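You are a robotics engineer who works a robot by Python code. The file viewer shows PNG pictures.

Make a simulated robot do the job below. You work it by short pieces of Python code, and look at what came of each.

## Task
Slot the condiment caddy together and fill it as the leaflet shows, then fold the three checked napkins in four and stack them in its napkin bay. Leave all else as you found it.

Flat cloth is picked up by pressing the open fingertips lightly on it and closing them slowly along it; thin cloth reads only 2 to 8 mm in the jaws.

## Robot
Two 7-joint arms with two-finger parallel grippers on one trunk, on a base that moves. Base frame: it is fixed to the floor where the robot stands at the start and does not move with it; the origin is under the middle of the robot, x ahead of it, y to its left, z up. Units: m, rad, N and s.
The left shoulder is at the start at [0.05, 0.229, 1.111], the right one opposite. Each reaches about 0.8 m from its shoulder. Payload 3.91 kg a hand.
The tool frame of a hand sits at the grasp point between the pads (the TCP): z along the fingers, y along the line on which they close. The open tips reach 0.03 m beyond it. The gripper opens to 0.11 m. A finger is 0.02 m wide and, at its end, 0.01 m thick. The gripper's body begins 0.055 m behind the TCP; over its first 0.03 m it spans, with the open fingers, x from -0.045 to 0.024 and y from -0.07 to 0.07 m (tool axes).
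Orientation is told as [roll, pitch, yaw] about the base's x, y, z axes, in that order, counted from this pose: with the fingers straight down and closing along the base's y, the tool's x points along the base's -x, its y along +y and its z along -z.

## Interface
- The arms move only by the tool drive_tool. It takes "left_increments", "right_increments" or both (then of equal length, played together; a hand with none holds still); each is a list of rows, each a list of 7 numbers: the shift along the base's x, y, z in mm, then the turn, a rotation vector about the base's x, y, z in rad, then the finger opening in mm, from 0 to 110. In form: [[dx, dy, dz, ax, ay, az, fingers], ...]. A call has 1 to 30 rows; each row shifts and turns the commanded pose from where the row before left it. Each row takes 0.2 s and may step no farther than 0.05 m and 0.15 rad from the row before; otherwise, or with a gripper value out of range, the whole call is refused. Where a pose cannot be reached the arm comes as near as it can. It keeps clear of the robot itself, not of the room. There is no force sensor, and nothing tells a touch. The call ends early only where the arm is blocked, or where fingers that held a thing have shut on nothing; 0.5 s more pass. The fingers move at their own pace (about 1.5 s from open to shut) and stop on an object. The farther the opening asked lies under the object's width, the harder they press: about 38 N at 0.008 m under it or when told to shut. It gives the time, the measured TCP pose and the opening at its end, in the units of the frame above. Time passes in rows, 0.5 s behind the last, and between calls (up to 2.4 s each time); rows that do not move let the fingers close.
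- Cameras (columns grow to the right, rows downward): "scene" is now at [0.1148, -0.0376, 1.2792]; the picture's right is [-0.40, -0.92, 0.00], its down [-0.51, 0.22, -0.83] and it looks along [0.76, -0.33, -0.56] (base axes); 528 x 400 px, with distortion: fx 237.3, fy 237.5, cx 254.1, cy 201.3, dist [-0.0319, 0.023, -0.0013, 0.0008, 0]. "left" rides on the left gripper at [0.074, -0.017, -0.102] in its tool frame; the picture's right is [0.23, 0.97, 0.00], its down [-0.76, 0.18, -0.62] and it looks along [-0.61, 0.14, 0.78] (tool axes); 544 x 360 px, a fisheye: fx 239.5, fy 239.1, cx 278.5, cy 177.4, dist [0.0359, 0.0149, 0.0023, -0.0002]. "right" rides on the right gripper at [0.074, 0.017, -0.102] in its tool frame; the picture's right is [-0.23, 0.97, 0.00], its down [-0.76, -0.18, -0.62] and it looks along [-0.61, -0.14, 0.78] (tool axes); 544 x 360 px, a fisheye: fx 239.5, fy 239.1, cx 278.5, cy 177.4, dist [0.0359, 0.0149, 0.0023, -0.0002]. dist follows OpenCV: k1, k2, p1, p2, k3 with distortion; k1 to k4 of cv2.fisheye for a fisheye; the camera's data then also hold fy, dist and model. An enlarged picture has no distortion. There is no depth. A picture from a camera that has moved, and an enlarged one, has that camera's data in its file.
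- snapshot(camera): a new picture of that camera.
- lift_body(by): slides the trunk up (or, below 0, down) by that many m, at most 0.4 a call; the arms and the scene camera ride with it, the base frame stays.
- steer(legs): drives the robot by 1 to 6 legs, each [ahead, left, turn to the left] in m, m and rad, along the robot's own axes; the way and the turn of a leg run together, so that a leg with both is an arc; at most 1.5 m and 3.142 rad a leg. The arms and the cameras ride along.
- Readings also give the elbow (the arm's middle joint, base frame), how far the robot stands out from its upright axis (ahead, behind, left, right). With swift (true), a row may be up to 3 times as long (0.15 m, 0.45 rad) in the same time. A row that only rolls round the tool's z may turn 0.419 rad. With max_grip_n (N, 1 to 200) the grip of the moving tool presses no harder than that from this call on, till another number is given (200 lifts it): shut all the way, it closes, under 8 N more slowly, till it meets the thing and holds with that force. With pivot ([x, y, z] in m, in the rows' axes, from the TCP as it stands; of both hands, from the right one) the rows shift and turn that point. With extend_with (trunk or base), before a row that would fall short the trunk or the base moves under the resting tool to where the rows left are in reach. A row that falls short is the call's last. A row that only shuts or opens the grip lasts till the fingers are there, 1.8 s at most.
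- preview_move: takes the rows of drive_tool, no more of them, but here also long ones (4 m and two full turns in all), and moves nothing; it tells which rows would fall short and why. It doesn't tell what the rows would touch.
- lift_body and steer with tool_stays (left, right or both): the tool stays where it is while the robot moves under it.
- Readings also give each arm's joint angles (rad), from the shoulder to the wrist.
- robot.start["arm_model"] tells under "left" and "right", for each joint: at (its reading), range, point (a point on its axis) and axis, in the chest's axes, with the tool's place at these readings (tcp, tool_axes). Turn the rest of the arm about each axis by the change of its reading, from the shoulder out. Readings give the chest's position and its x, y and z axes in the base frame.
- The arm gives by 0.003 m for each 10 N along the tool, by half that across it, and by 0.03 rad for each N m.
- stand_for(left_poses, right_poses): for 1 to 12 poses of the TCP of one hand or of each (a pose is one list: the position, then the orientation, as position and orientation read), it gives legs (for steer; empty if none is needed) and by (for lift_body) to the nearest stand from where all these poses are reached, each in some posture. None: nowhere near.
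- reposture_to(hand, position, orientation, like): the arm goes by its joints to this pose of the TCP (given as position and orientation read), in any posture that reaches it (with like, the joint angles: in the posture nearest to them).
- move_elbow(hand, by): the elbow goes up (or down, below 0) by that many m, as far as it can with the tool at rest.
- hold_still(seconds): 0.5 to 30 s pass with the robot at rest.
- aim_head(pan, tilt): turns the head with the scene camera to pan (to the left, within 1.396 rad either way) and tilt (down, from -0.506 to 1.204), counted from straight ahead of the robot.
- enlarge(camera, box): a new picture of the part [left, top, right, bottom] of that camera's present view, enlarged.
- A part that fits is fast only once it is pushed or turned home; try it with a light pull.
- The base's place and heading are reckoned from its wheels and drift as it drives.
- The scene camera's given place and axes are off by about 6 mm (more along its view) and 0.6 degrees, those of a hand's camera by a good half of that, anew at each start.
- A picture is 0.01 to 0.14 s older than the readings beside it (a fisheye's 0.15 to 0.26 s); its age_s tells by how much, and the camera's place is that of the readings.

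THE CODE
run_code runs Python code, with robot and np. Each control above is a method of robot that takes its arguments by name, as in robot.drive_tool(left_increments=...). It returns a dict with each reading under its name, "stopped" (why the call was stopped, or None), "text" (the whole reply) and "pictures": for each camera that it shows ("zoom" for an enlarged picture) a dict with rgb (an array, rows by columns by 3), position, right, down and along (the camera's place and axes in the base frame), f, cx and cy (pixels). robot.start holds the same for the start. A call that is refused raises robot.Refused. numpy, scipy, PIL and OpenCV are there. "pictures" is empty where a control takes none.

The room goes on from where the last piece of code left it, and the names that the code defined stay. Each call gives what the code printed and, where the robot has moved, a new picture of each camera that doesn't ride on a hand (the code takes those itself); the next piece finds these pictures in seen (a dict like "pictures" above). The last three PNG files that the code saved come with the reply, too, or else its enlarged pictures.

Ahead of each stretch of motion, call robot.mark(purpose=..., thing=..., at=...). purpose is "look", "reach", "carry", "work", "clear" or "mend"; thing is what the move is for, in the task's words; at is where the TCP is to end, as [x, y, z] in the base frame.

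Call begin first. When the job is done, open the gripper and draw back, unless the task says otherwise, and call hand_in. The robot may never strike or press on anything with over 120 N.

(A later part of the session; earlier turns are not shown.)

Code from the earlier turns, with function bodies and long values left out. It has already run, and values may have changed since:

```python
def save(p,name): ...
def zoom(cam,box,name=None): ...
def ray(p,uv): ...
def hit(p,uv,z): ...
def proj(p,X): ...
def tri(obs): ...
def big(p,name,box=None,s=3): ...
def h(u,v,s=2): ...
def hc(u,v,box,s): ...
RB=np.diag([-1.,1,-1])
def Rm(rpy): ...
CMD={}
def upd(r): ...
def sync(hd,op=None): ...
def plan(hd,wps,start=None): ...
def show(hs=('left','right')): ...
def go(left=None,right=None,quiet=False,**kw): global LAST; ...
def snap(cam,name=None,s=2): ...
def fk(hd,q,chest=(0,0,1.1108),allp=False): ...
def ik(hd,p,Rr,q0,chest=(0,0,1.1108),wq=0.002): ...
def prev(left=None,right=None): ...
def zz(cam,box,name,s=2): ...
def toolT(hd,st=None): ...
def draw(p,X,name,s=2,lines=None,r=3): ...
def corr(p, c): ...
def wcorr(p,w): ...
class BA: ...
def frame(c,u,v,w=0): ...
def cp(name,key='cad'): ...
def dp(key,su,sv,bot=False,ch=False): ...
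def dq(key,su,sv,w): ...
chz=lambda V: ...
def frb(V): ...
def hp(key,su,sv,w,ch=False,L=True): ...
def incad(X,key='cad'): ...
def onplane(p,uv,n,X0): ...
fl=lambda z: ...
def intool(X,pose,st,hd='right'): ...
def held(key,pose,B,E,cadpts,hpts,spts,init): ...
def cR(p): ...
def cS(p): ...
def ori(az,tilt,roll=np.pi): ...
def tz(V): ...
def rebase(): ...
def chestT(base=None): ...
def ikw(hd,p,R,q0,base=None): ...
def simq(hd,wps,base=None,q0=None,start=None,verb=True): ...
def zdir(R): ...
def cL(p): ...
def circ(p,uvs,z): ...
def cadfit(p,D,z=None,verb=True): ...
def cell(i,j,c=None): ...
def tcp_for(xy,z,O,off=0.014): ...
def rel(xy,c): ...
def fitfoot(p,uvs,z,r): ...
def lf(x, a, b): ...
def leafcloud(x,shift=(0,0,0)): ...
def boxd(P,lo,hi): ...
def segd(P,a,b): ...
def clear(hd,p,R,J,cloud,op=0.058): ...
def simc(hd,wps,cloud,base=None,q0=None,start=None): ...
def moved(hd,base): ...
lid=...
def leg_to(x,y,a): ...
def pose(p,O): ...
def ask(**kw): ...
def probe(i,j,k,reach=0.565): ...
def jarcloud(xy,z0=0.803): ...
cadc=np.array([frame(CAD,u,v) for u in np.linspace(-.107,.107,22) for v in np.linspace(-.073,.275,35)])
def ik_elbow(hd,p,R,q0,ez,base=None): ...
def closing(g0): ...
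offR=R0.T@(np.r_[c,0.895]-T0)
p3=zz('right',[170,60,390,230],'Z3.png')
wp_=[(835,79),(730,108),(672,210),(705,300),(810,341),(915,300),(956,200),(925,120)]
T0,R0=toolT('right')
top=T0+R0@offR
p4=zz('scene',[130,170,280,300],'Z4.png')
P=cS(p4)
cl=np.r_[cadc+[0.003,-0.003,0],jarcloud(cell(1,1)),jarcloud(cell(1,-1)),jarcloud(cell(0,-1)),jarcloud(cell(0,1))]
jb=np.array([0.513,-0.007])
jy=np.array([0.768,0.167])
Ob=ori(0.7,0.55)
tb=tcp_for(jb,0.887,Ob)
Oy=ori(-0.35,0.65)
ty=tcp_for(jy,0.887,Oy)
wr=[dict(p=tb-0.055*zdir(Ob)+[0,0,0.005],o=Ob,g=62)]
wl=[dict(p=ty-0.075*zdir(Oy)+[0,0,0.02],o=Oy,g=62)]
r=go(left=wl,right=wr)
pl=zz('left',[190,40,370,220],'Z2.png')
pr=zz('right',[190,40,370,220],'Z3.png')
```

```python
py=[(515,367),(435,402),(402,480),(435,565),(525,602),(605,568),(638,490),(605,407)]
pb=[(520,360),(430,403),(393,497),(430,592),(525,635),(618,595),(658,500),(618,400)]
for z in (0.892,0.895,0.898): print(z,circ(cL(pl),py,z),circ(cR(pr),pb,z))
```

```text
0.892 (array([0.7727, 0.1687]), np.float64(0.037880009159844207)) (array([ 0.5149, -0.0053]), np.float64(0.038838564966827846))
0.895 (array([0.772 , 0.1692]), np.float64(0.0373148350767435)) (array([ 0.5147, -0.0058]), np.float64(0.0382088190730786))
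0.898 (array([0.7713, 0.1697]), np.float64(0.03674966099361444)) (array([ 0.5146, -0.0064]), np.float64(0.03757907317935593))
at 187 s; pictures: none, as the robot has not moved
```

```python
jb=np.array([0.5146,-0.006]); jy=np.array([0.772,0.1692])
tb=tcp_for(jb,0.889,Ob,0.015); ty=tcp_for(jy,0.887,Oy,0.015)
r=go(left=[dict(p=ty-0.035*zdir(Oy),n=2),dict(p=ty,n=2)],right=[dict(p=tb-0.03*zdir(Ob),n=2),dict(p=tb,n=2)])
assert not r['stopped']
r=go(left=[dict(g=44,n=1),dict(g=0,n=1)],right=[dict(g=44,n=1),dict(g=0,n=1)],max_grip_n=25)
pl=zz('left',[190,60,370,240],'Z2.png'); pr=zz('right',[190,60,370,240],'Z3.png')
```

```text
left [0.7634 0.1727 0.8992] [0.007 0.649 2.798] open 0.0619 q [1.543, 0.721, -2.14, 1.346, -1.939, 0.415, 0.723] elb [0.446, 0.355, 1.2119]
right [ 0.5097 -0.0114  0.9008] [-0.002  0.553 -2.445] open 0.0622 q [0.543, 0.218, -1.098, 1.92, -2.768, 1.435, 0.456] elb [0.3139, -0.3359, 0.972]
t 188.0 base [0.1207, -0.0444, -0.081] chest [0.1199, -0.0415, 1.2297]
left [0.7635 0.1725 0.8998] [0.007 0.651 2.798] open 0.0407 q [1.543, 0.721, -2.14, 1.347, -1.946, 0.414, 0.728] elb [0.446, 0.355, 1.2119]
right [ 0.5092 -0.0114  0.9013] [ 0.     0.555 -2.444] open 0.0439 q [0.543, 0.218, -1.1, 1.923, -2.77, 1.435, 0.456] elb [0.3139, -0.3359, 0.972]
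t 189.5 base [0.1207, -0.0444, -0.081] chest [0.1199, -0.0415, 1.2295]
at 190 s; pictures: scene, Z2.png, Z3.png
```

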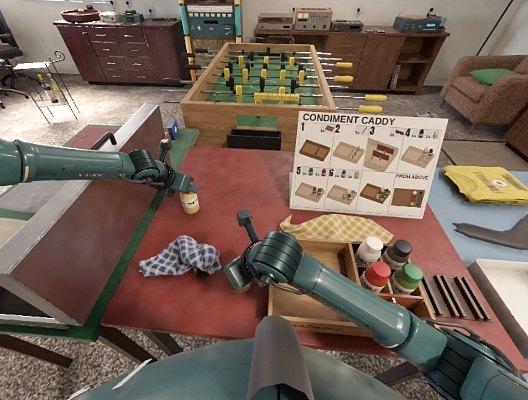

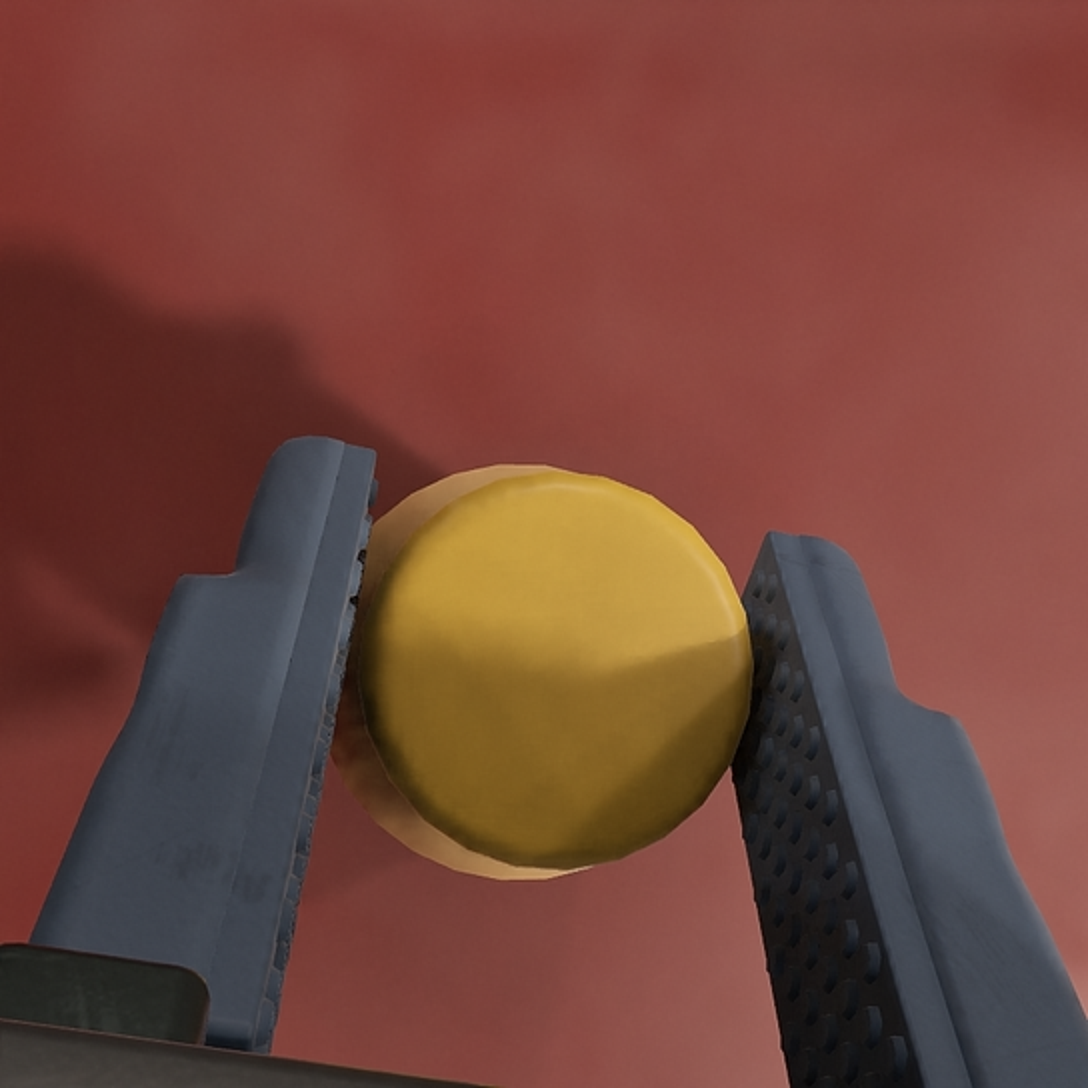

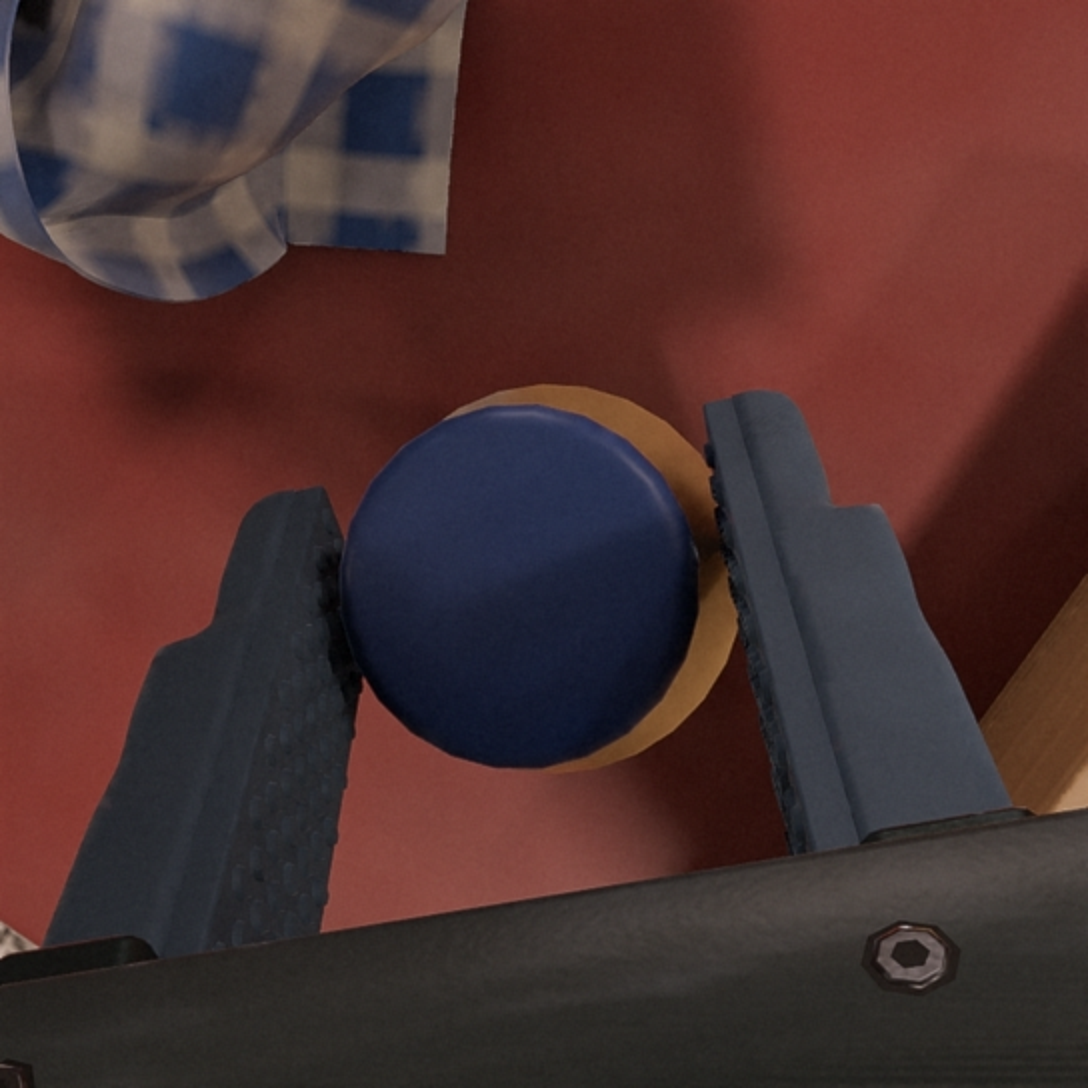

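```python
r=robot.snapshot(camera='right'); print(r['text']); print([k for k in r])
pr=zz('right',[190,60,370,240],'Z3.png'); pl=zz('left',[190,60,370,240],'Z2.png')
```

```text
taken
['stopped', 'text', 'taken', 'pictures']
at 190 s; pictures: Z3.png, Z2.png
```

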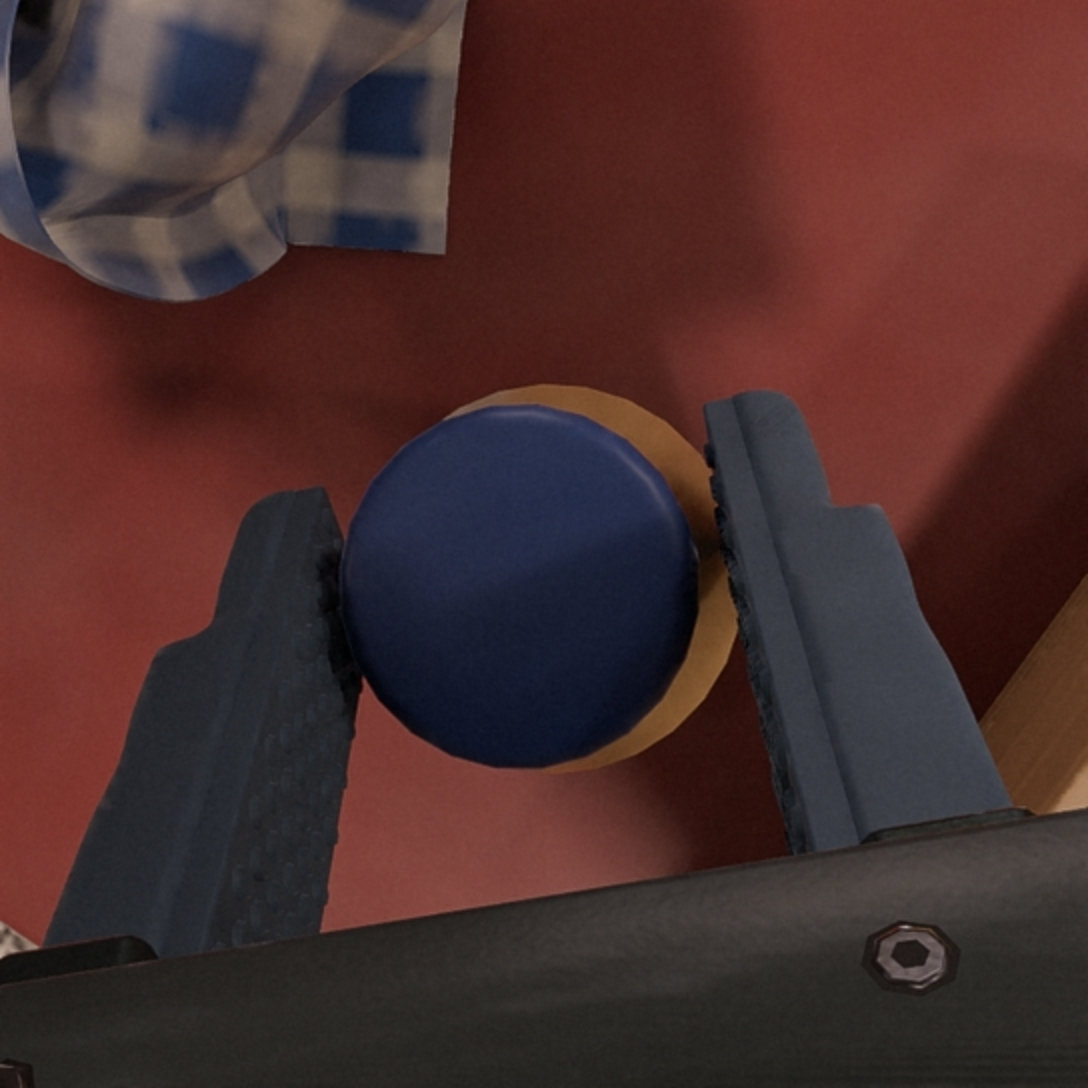

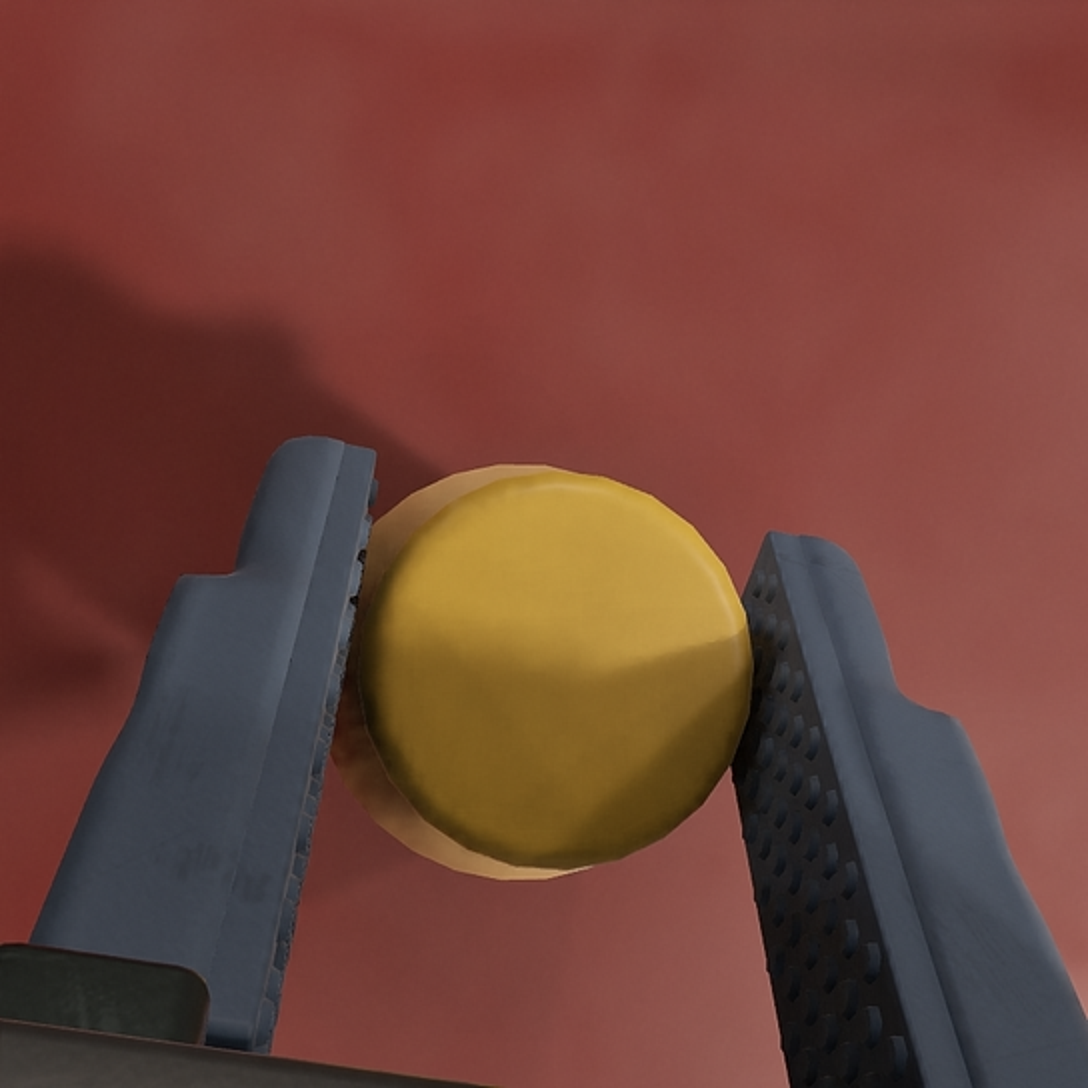

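```python
robot.mark(purpose='mend',thing='grip on the blue and yellow caps',at=[float(x) for x in tb+[0,0,0.0055]])
r=go(left=[dict(g=45,n=1),dict(d=[0,0,0.004],n=1),dict(g=0,n=1)],right=[dict(g=47,n=1),dict(d=[0,0,0.0055],n=1),dict(g=0,n=1)],max_grip_n=25)
pl=zz('left',[190,60,370,240],'Z2.png'); pr=zz('right',[190,60,370,240],'Z3.png')
```

```text
left [0.763  0.1723 0.9026] [-0.004  0.649  2.793] open 0.038 q [1.55, 0.724, -2.138, 1.358, -1.955, 0.429, 0.735] elb [0.4447, 0.356, 1.2141]
right [ 0.5086 -0.0115  0.9067] [ 0.     0.555 -2.444] open 0.0382 q [0.55, 0.216, -1.096, 1.936, -2.765, 1.452, 0.459] elb [0.3149, -0.3358, 0.9729]
t 191.0 base [0.1207, -0.0444, -0.081] chest [0.1201, -0.0415, 1.2295]
at 191 s; pictures: scene, Z2.png, Z3.png
```

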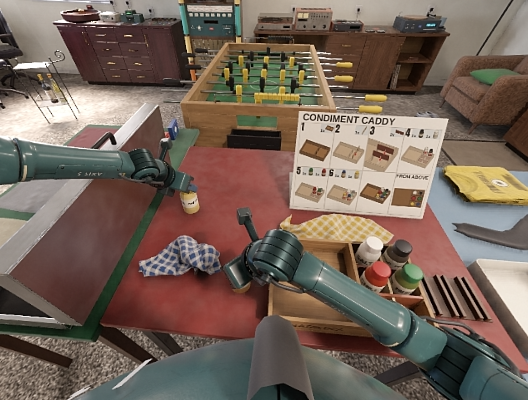

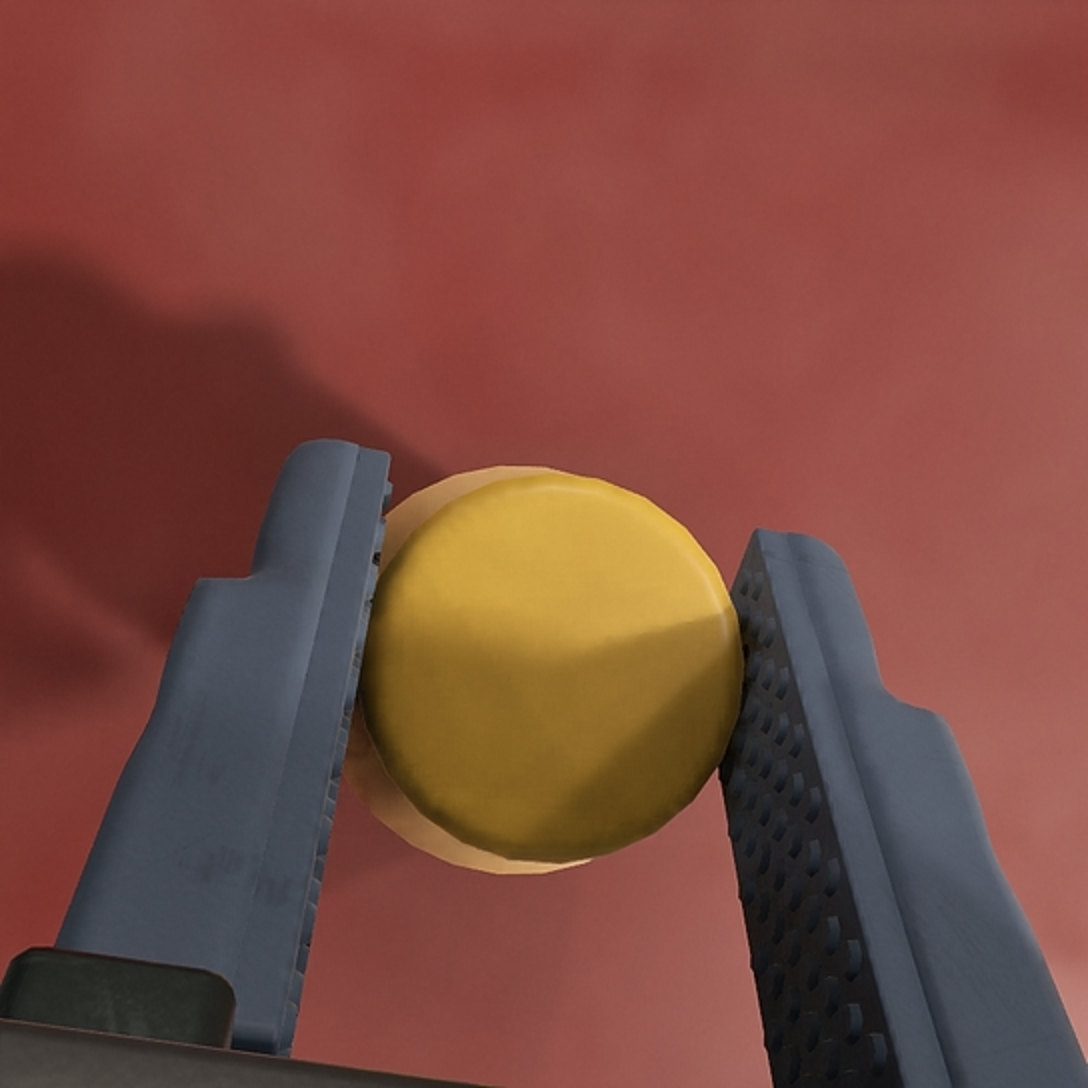

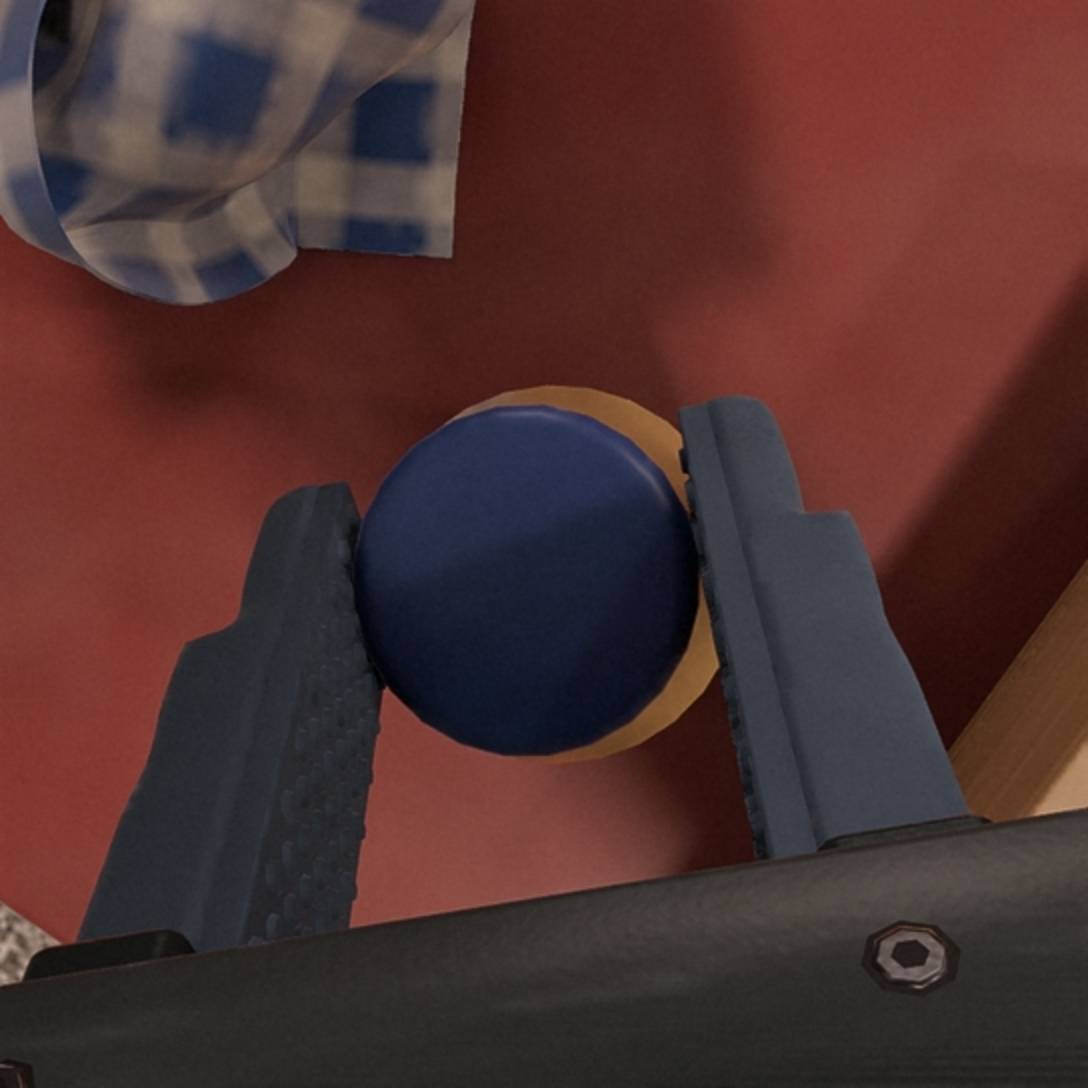

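```python
c,d=circ(cL(pl),[(565,474),(425,525),(362,660),(420,805),(560,862),(690,805),(744,665),(695,535)],0.895); T0,R0=toolT('left'); offL=R0.T@(np.r_[c,0.895]-T0); print(c,d,offL)
c,d=circ(cR(pr),[(520,406),(405,455),(355,575),(405,705),(530,755),(650,705),(699,585),(648,458)],0.897); T0,R0=toolT('right'); offR=R0.T@(np.r_[c,0.897]-T0); print(c,d,offR)
CR=np.array([0.5035,-0.353,-0.064,0.8518])
def tcp_top(xyz,O,off): return np.array(xyz)-(O.as_matrix()@RB)@off
O2=ori(0.7,0.55); t2=tcp_top(np.r_[cell(-1,-1,CR)[:2],0.9045],O2,offR); print(t2)
wr=[dict(p=tb+[-0.004,-0.005,0.075],v=28),dict(p=[0.437,-0.22,0.98],o=ori(0.85,0.55)),dict(p=[t2[0],t2[1]+0.05,0.98]),dict(p=[t2[0],t2[1],0.975],o=O2,v=25)]
simc('right',wr,cl)
wl=[dict(p=ty+[-0.015,-0.015,0.08],v=28),dict(p=[0.60,0.03,0.985],o=ori(-0.8,0.65),n=9)]
simc('left',wl,lid)
r=prev(left=wl,right=wr+[dict(p=t2)])
```

```text
[0.7697 0.1702] 0.03765189779722356 [ 0.001  -0.0003  0.0103]
[ 0.5154 -0.0058] 0.03720594090132581 [0.0024 0.     0.0129]
[ 0.4272 -0.3883  0.9142]
[ 0.505 -0.016  0.977] [ 0.65  0.17 -1.02  2.05 -2.67  1.66  0.49] 0.0 elb [ 0.34 -0.33  0.99] wr [ 0.43 -0.08  1.14] 0.06 fing
[ 0.437 -0.22   0.98 ] [ 0.32  0.98 -0.6   2.47 -2.18  1.33  0.16] 0.0 elb [ 0.2  -0.53  1.06] wr [ 0.37 -0.29  1.14] 0.075 fing
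[ 0.427 -0.338  0.98 ] [-0.45  1.24  0.23  2.37 -1.8   1.09 -0.29] 0.0001 elb [ 0.1  -0.57  1.13] wr [ 0.36 -0.41  1.14] 0.049 fing
[ 0.427 -0.388  0.975] [-0.61  1.1   0.46  2.31 -1.81  1.17 -0.34] 0.0 elb [ 0.07 -0.55  1.11] wr [ 0.35 -0.45  1.14] 0.047 fing
[0.748 0.157 0.979] [ 1.72  0.8  -2.12  1.55 -1.92  0.59  0.75] 0.0 elb [0.43 0.37 1.25] wr [0.64 0.2  1.13] 0.061 body
[0.6   0.03  0.985] [ 1.74  0.8  -2.09  2.05 -2.18  0.64  0.86] 0.0 elb [0.43 0.37 1.26] wr [0.52 0.11 1.14] 0.085 body
every row is in reach
at 191 s; pictures: scene
```

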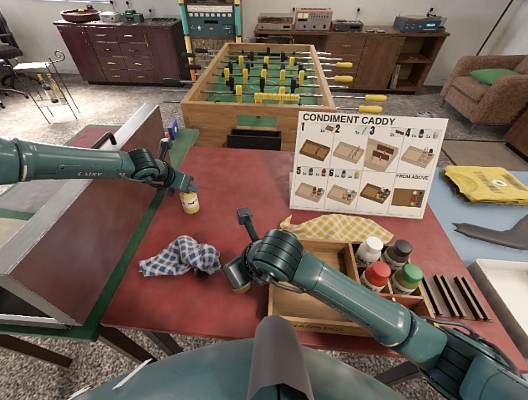

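```python
robot.mark(purpose='carry',thing='blue-capped onion jar (yellow follows in the left hand)',at=[float(x) for x in t2])
r=go(left=wl,right=wr)
p2=zz('scene',[345,255,455,350],'Z2.png'); p3=zz('right',[150,40,410,250],'Z3.png')
```

```text
left [0.6002 0.0308 0.9849] [-0.002  0.649  2.344] open 0.038 q [1.749, 0.792, -2.105, 2.049, -2.176, 0.639, 0.866] elb [0.4319, 0.3731, 1.2589]
right [ 0.4279 -0.3883  0.9745] [ 0.005  0.553 -2.436] open 0.0382 q [0.168, 1.841, -0.705, 2.311, -1.607, 0.454, -0.209] elb [0.131, -0.575, 1.301]
t 195.2 base [0.1207, -0.0444, -0.081] chest [0.1203, -0.0416, 1.2286]
at 195 s; pictures: scene, Z2.png, Z3.png
```

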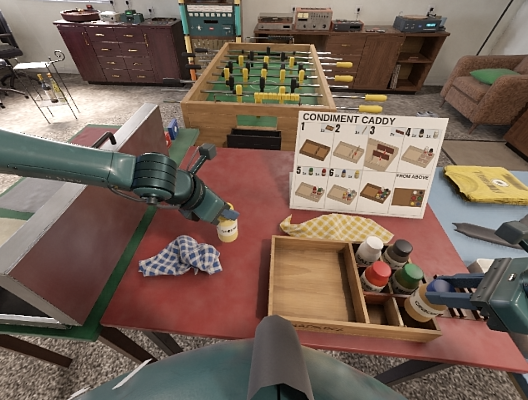

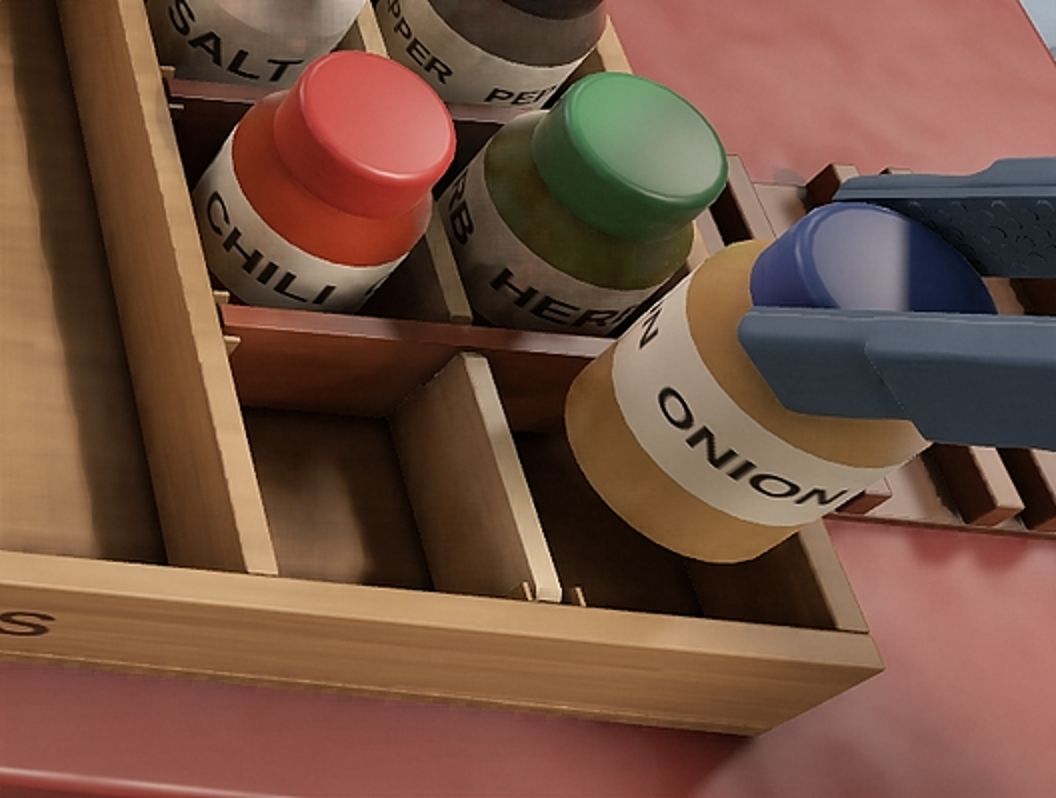

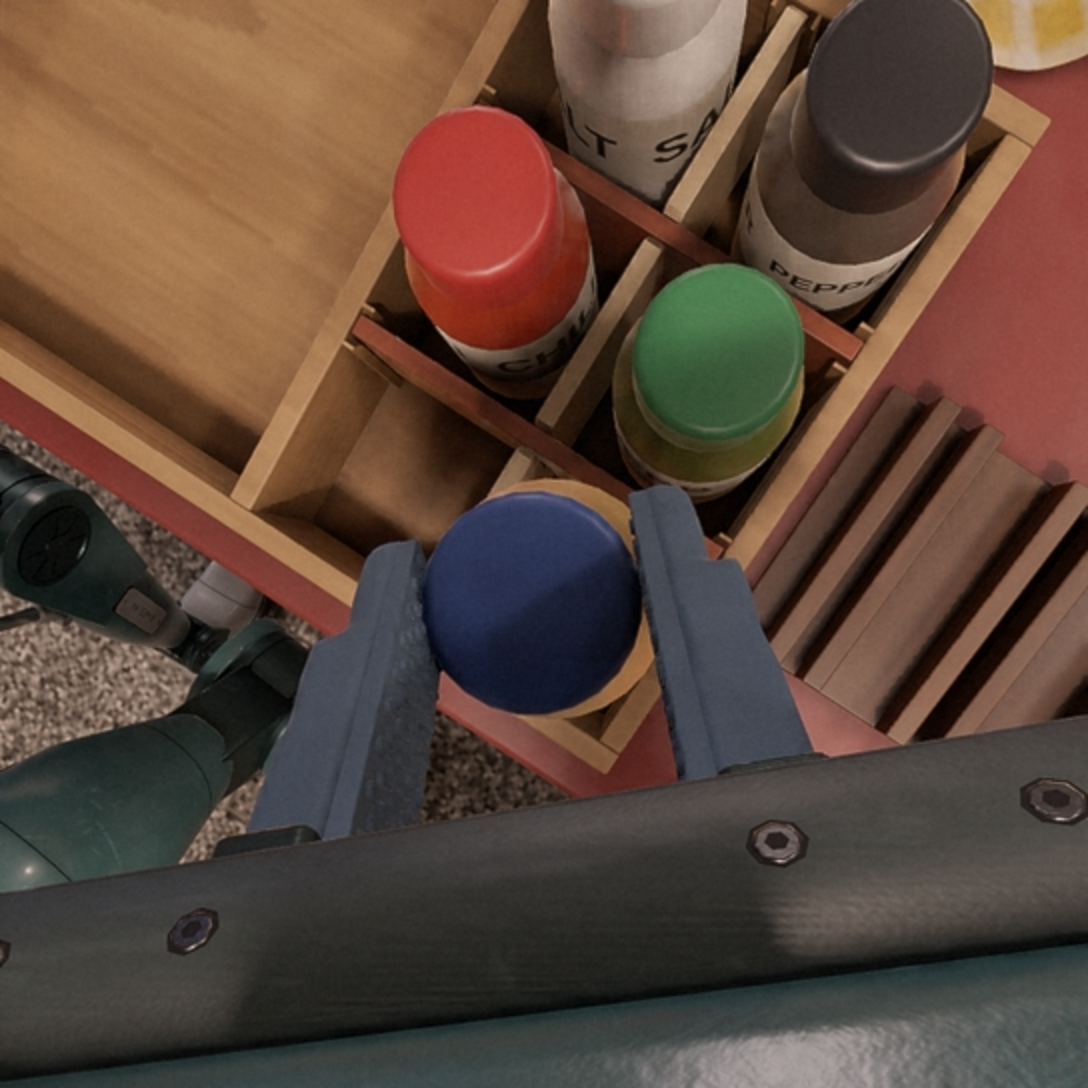

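```python
cs=cadfit(cS(p2),{'NMr':(278,574),'NMl':(247,573),'NRi':(837,629),'NRo':(884,669),'m1':(174,68),'m3':(229,292),'m4':(240,339)},0.8518)
cr=cadfit(cR(p3),{'NMr':(249,510),'NMl':(230,496),'NRi':(600,740),'NRo':(606,773),'FRo':(1050,120),'FRi':(1008,131)},0.8518)
T0,R0=toolT('right'); top=T0+R0@offR; print('top',top,rel(top[:2],cr))
f=fitfoot(cS(p2),[(566,410),(580,462),(620,515),(680,552),(730,563),(765,553)],top[2]-0.098,0.0245); print(f,rel(f[0],cs))
```

```text
cad [ 0.5001 -0.3569 -0.084   0.8507] rms 2.5736353617171157
cad [ 0.5018 -0.3514 -0.0592  0.8519] rms 0.47023837429713844
top [ 0.4347 -0.3826  0.9648] [-65.1935 -35.1558]
(array([ 0.4302, -0.3822]), np.float64(0.00033889111781983464)) [-67.5067 -31.0697]
at 195 s; pictures: none, as the robot has not moved
```

```python
p0=CMD['right'][0].copy()
r=go(right=[dict(p=[p0[0]-0.001,p0[1],0.926],v=18),dict(p=[p0[0]-0.001,p0[1],0.913],v=8)])
p3=zz('right',[150,40,410,250],'Z3.png')
T0,R0=toolT('right'); print(T0+R0@offR)
```

```text
right [ 0.427  -0.3879  0.9147] [ 0.007  0.557 -2.435] open 0.0382 q [0.091, 1.67, -0.759, 2.22, -1.862, 0.433, -0.122] elb [0.14, -0.584, 1.247]
t 196.5 base [0.1207, -0.0445, -0.081] chest [0.1198, -0.0414, 1.2288]
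[ 0.4338 -0.3822  0.905 ]
at 197 s; pictures: scene, Z3.png
```

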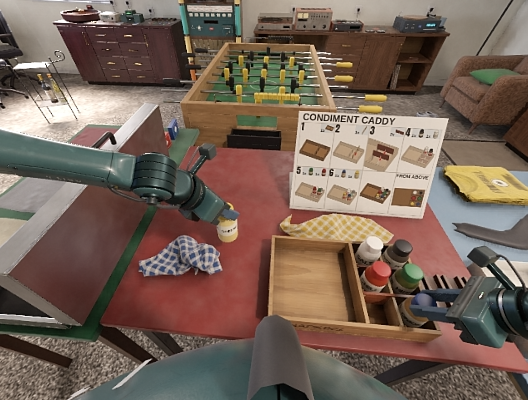

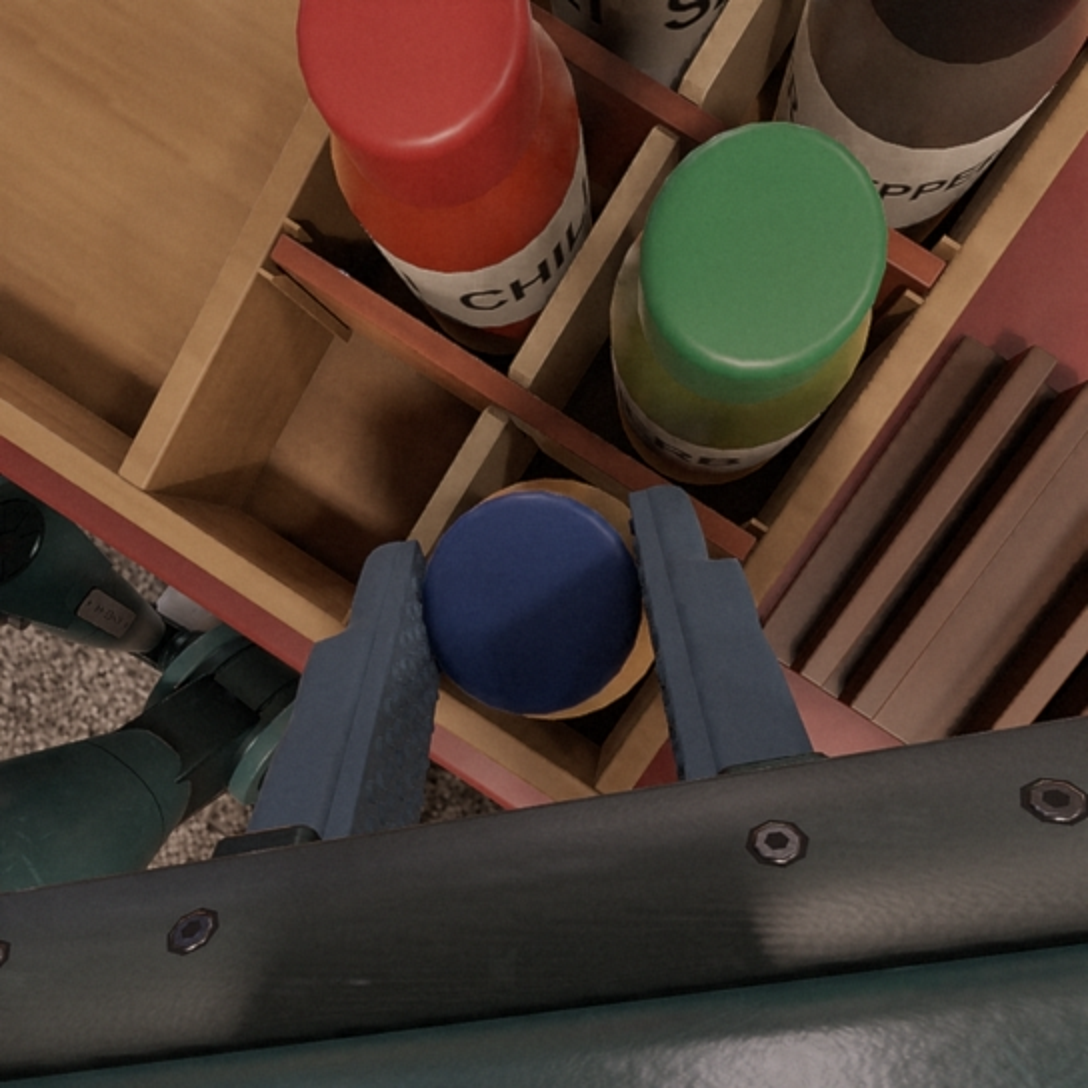

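```python
CL=np.array([0.498,-0.355,-0.068,0.8518])
O3=ori(-1.3,0.65); t3=tcp_top(np.r_[cell(-1,1,CL)[:2],0.9035],O3,offL); print(t3)
wr=[dict(g=47,n=1),dict(d=[-0.003,-0.003,0.048],v=25),dict(p=[0.46,-0.49,1.0])]
robot.mark(purpose='clear',thing='blue-capped onion jar',at=[0.46,-0.49,1.0])
r=go(right=wr[:2],quiet=True); assert not r['stopped']
wl=[dict(p=[0.445,-0.20,0.982],o=O3),dict(p=[t3[0],t3[1]+0.04,0.98]),dict(p=[t3[0],t3[1],0.973],v=22)]
simc('left',wl+[dict(p=t3)],np.r_[cl,jarcloud(cell(-1,-1))])
r=prev(left=wl+[dict(p=t3)],right=wr[2:])
```

```text
[ 0.4308 -0.3098  0.9111]
[ 0.445 -0.2    0.982] [ 1.63  0.13 -1.94  1.99 -2.23  0.75  0.97] 0.0 elb [0.5  0.18 1.24] wr [ 0.41 -0.09  1.13] 0.1 fing
[ 0.431 -0.27   0.98 ] [ 1.6  -0.09 -1.9   1.79 -2.18  0.78  0.97] 0.0 elb [0.49 0.11 1.23] wr [ 0.4  -0.16  1.13] 0.061 fing
[ 0.431 -0.31   0.973] [ 1.57 -0.21 -1.9   1.62 -2.13  0.77  0.92] 0.0 elb [0.48 0.07 1.22] wr [ 0.4  -0.2   1.12] 0.041 fing
[ 0.431 -0.31   0.911] [ 1.43 -0.24 -1.99  1.53 -2.27  0.7   0.96] 0.0 elb [0.47 0.07 1.18] wr [ 0.4  -0.2   1.06] 0.002 fing
every row is in reach
at 199 s; pictures: scene
```

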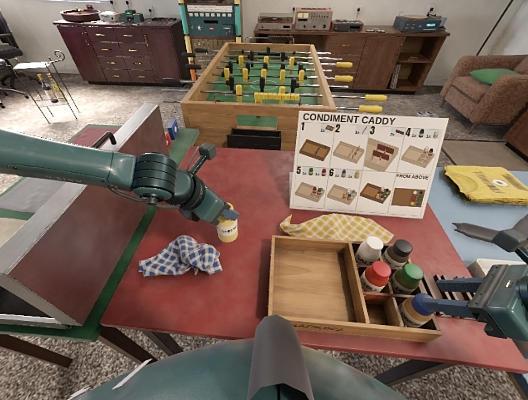

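```python
robot.mark(purpose='carry',thing='yellow-capped cheese jar',at=[float(x) for x in t3])
r=go(left=wl,right=wr[2:])
p3=zz('left',[150,40,410,250],'Z3.png'); p4=snap('right','Z4.png')
```

```text
left [ 0.4307 -0.3093  0.9731] [0.    0.651 1.841] open 0.038 q [1.58, -0.216, -1.902, 1.628, -2.121, 0.759, 0.929] elb [0.479, 0.0741, 1.2228]
right [ 0.4606 -0.4903  0.9993] [-0.002  0.548 -2.44 ] open 0.047 q [0.346, 1.845, -0.775, 1.97, -1.019, 0.668, -0.855] elb [0.1181, -0.574, 1.298]
t 201.4 base [0.1207, -0.0445, -0.081] chest [0.12, -0.0418, 1.2266]
at 201 s; pictures: scene, Z3.png, Z4.png
```

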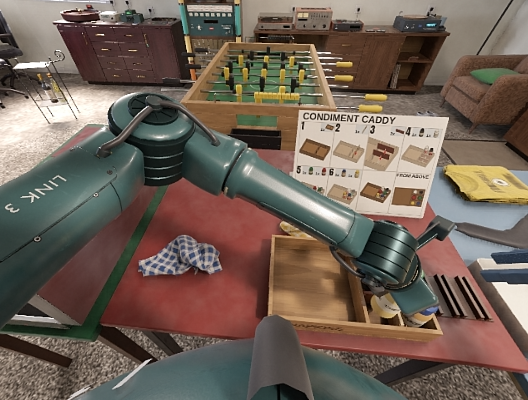

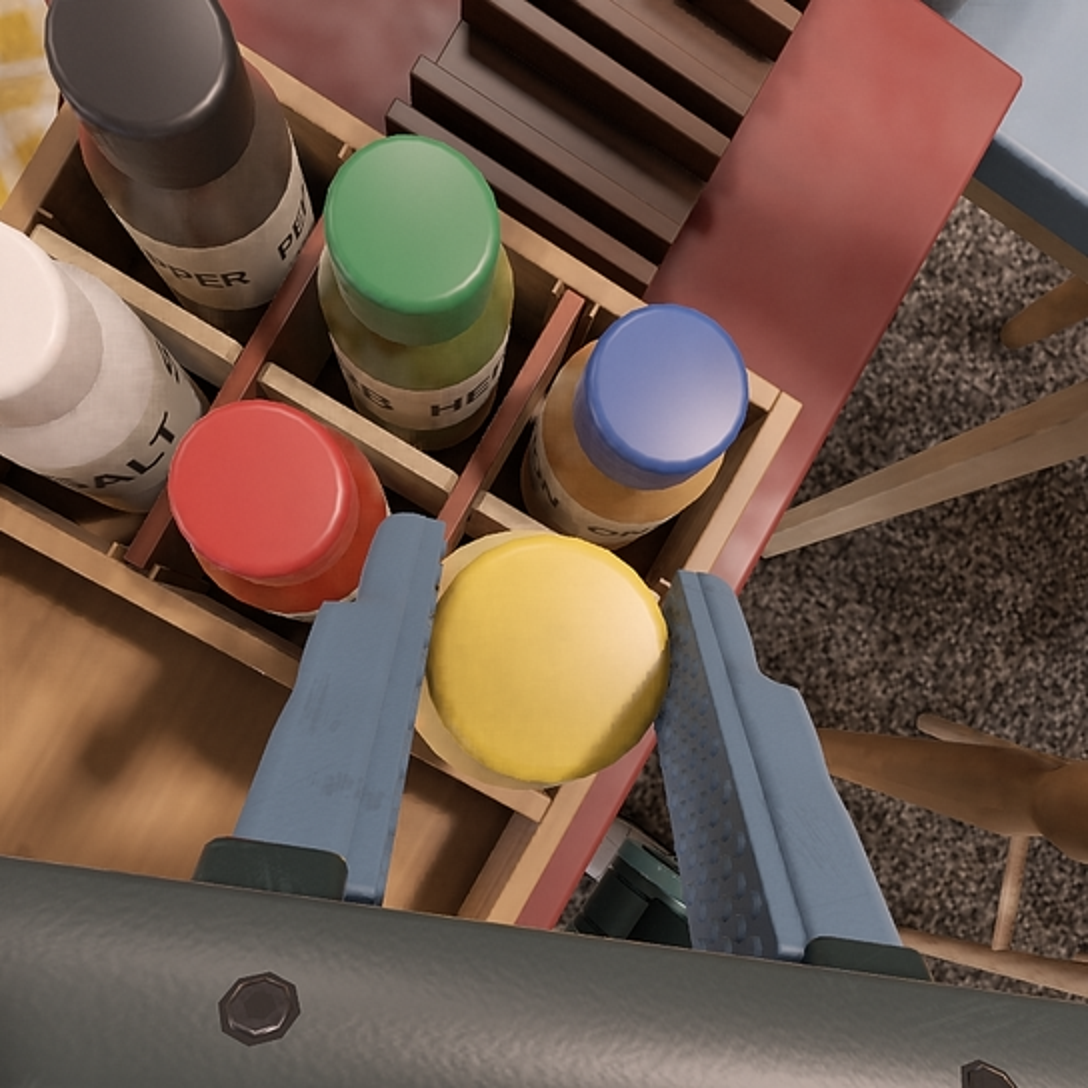

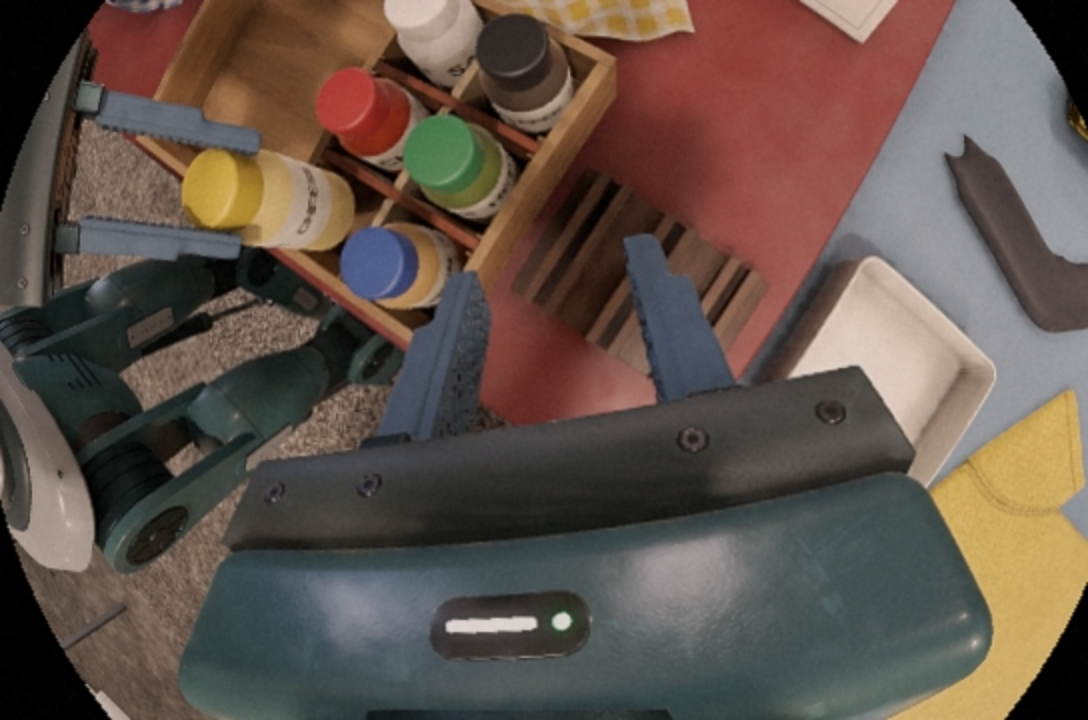

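```python
cl_=cadfit(cL(p3),{'NMr':(551,798),'NMl':(540,822),'NRi':(768,411),'NRo':(802,403),'r3':(561,280),'r4':(597,304),'m2':(160,566),'m1':(110,553)},0.8518)
T0,R0=toolT('left'); top=T0+R0@offL; print('top',top,rel(top[:2],cl_))
for z in (0.90,0.903,0.906): print(z,circ(cL(p3),[(262,400),(195,423),(168,485),(198,548),(265,574),(330,545),(353,485),(328,425)],z),circ(cL(p3),[(670,304),(612,325),(585,385),(605,448),(660,474),(720,448),(748,388),(725,328)],z))
```

```text
cad [ 0.4943 -0.3616 -0.0716  0.8524] rms 1.6024495624452497
top [ 0.4328 -0.316   0.9655] [-64.6016  41.0769]
0.9 (array([ 0.4985, -0.3277]), np.float64(0.03911476284281756)) (array([ 0.4263, -0.3905]), np.float64(0.03966013518256375))
0.903 (array([ 0.4977, -0.3274]), np.float64(0.038493536346679)) (array([ 0.4267, -0.3892]), np.float64(0.03903024700160356))
0.906 (array([ 0.4969, -0.3271]), np.float64(0.03787230985050989)) (array([ 0.427 , -0.3879]), np.float64(0.038400358820656094))
at 201 s; pictures: none, as the robot has not moved
```

```python
p0=CMD['left'][0].copy()+[-0.0024,-0.0058,0]
r=go(left=[dict(p=[p0[0],p0[1],0.966],n=1),dict(p=[p0[0],p0[1],0.925],v=16),dict(p=[p0[0],p0[1],0.911],v=8)])
p3=zz('left',[150,40,410,250],'Z3.png'); p4=snap('right','Z4.png')
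T0,R0=toolT('left'); print(T0+R0@offL)
```

```text
left [ 0.4283 -0.3152  0.9139] [0.    0.656 1.839] open 0.038 q [1.433, -0.255, -1.984, 1.524, -2.26, 0.707, 0.953] elb [0.471, 0.0641, 1.1778]
t 202.9 base [0.1207, -0.0444, -0.081] chest [0.1196, -0.0411, 1.2271]
[ 0.4304 -0.3219  0.9063]
at 203 s; pictures: scene, Z3.png, Z4.png
```

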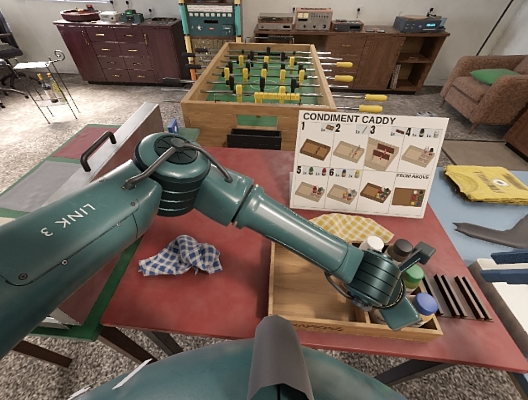

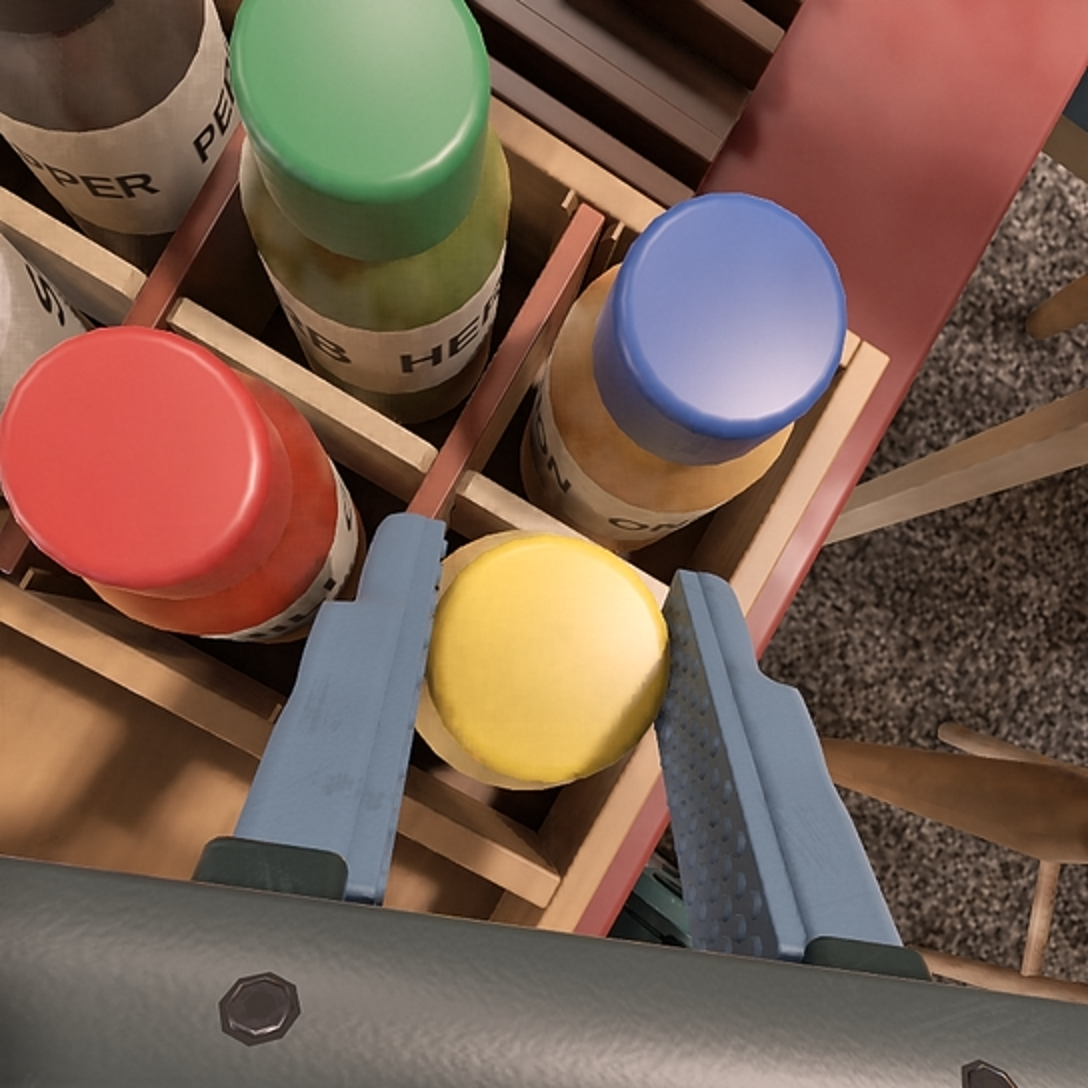

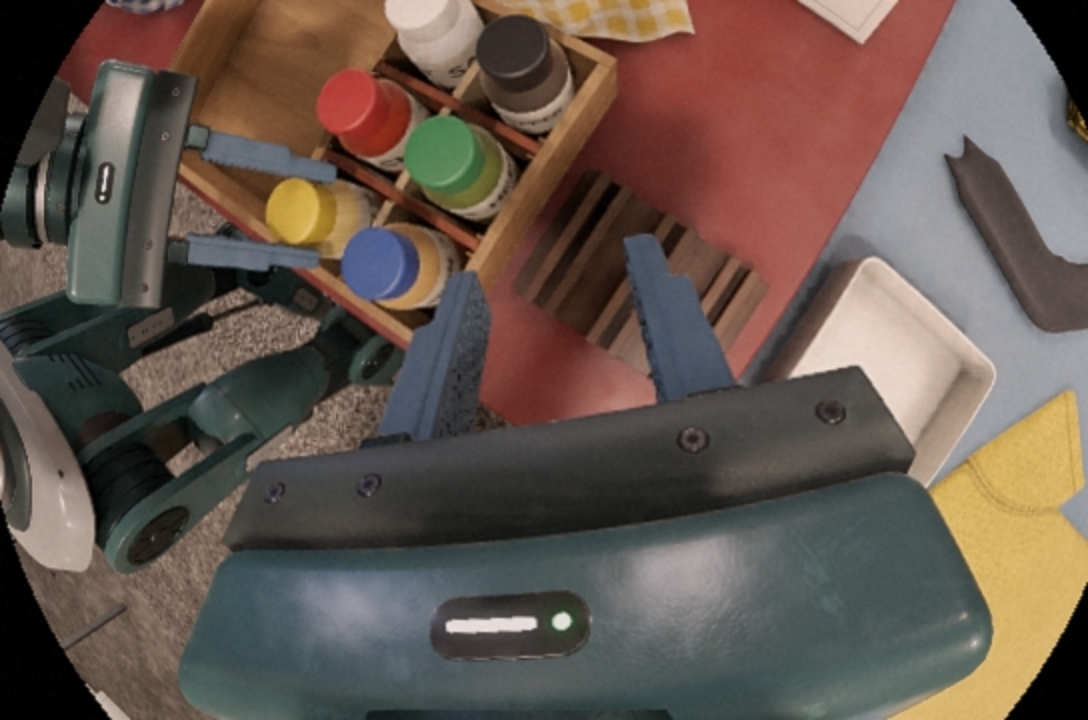

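```python
pb1=zz('scene',[132,222,228,290],'Z2.png')
```

```text
at 203 s; pictures: Z2.png
```

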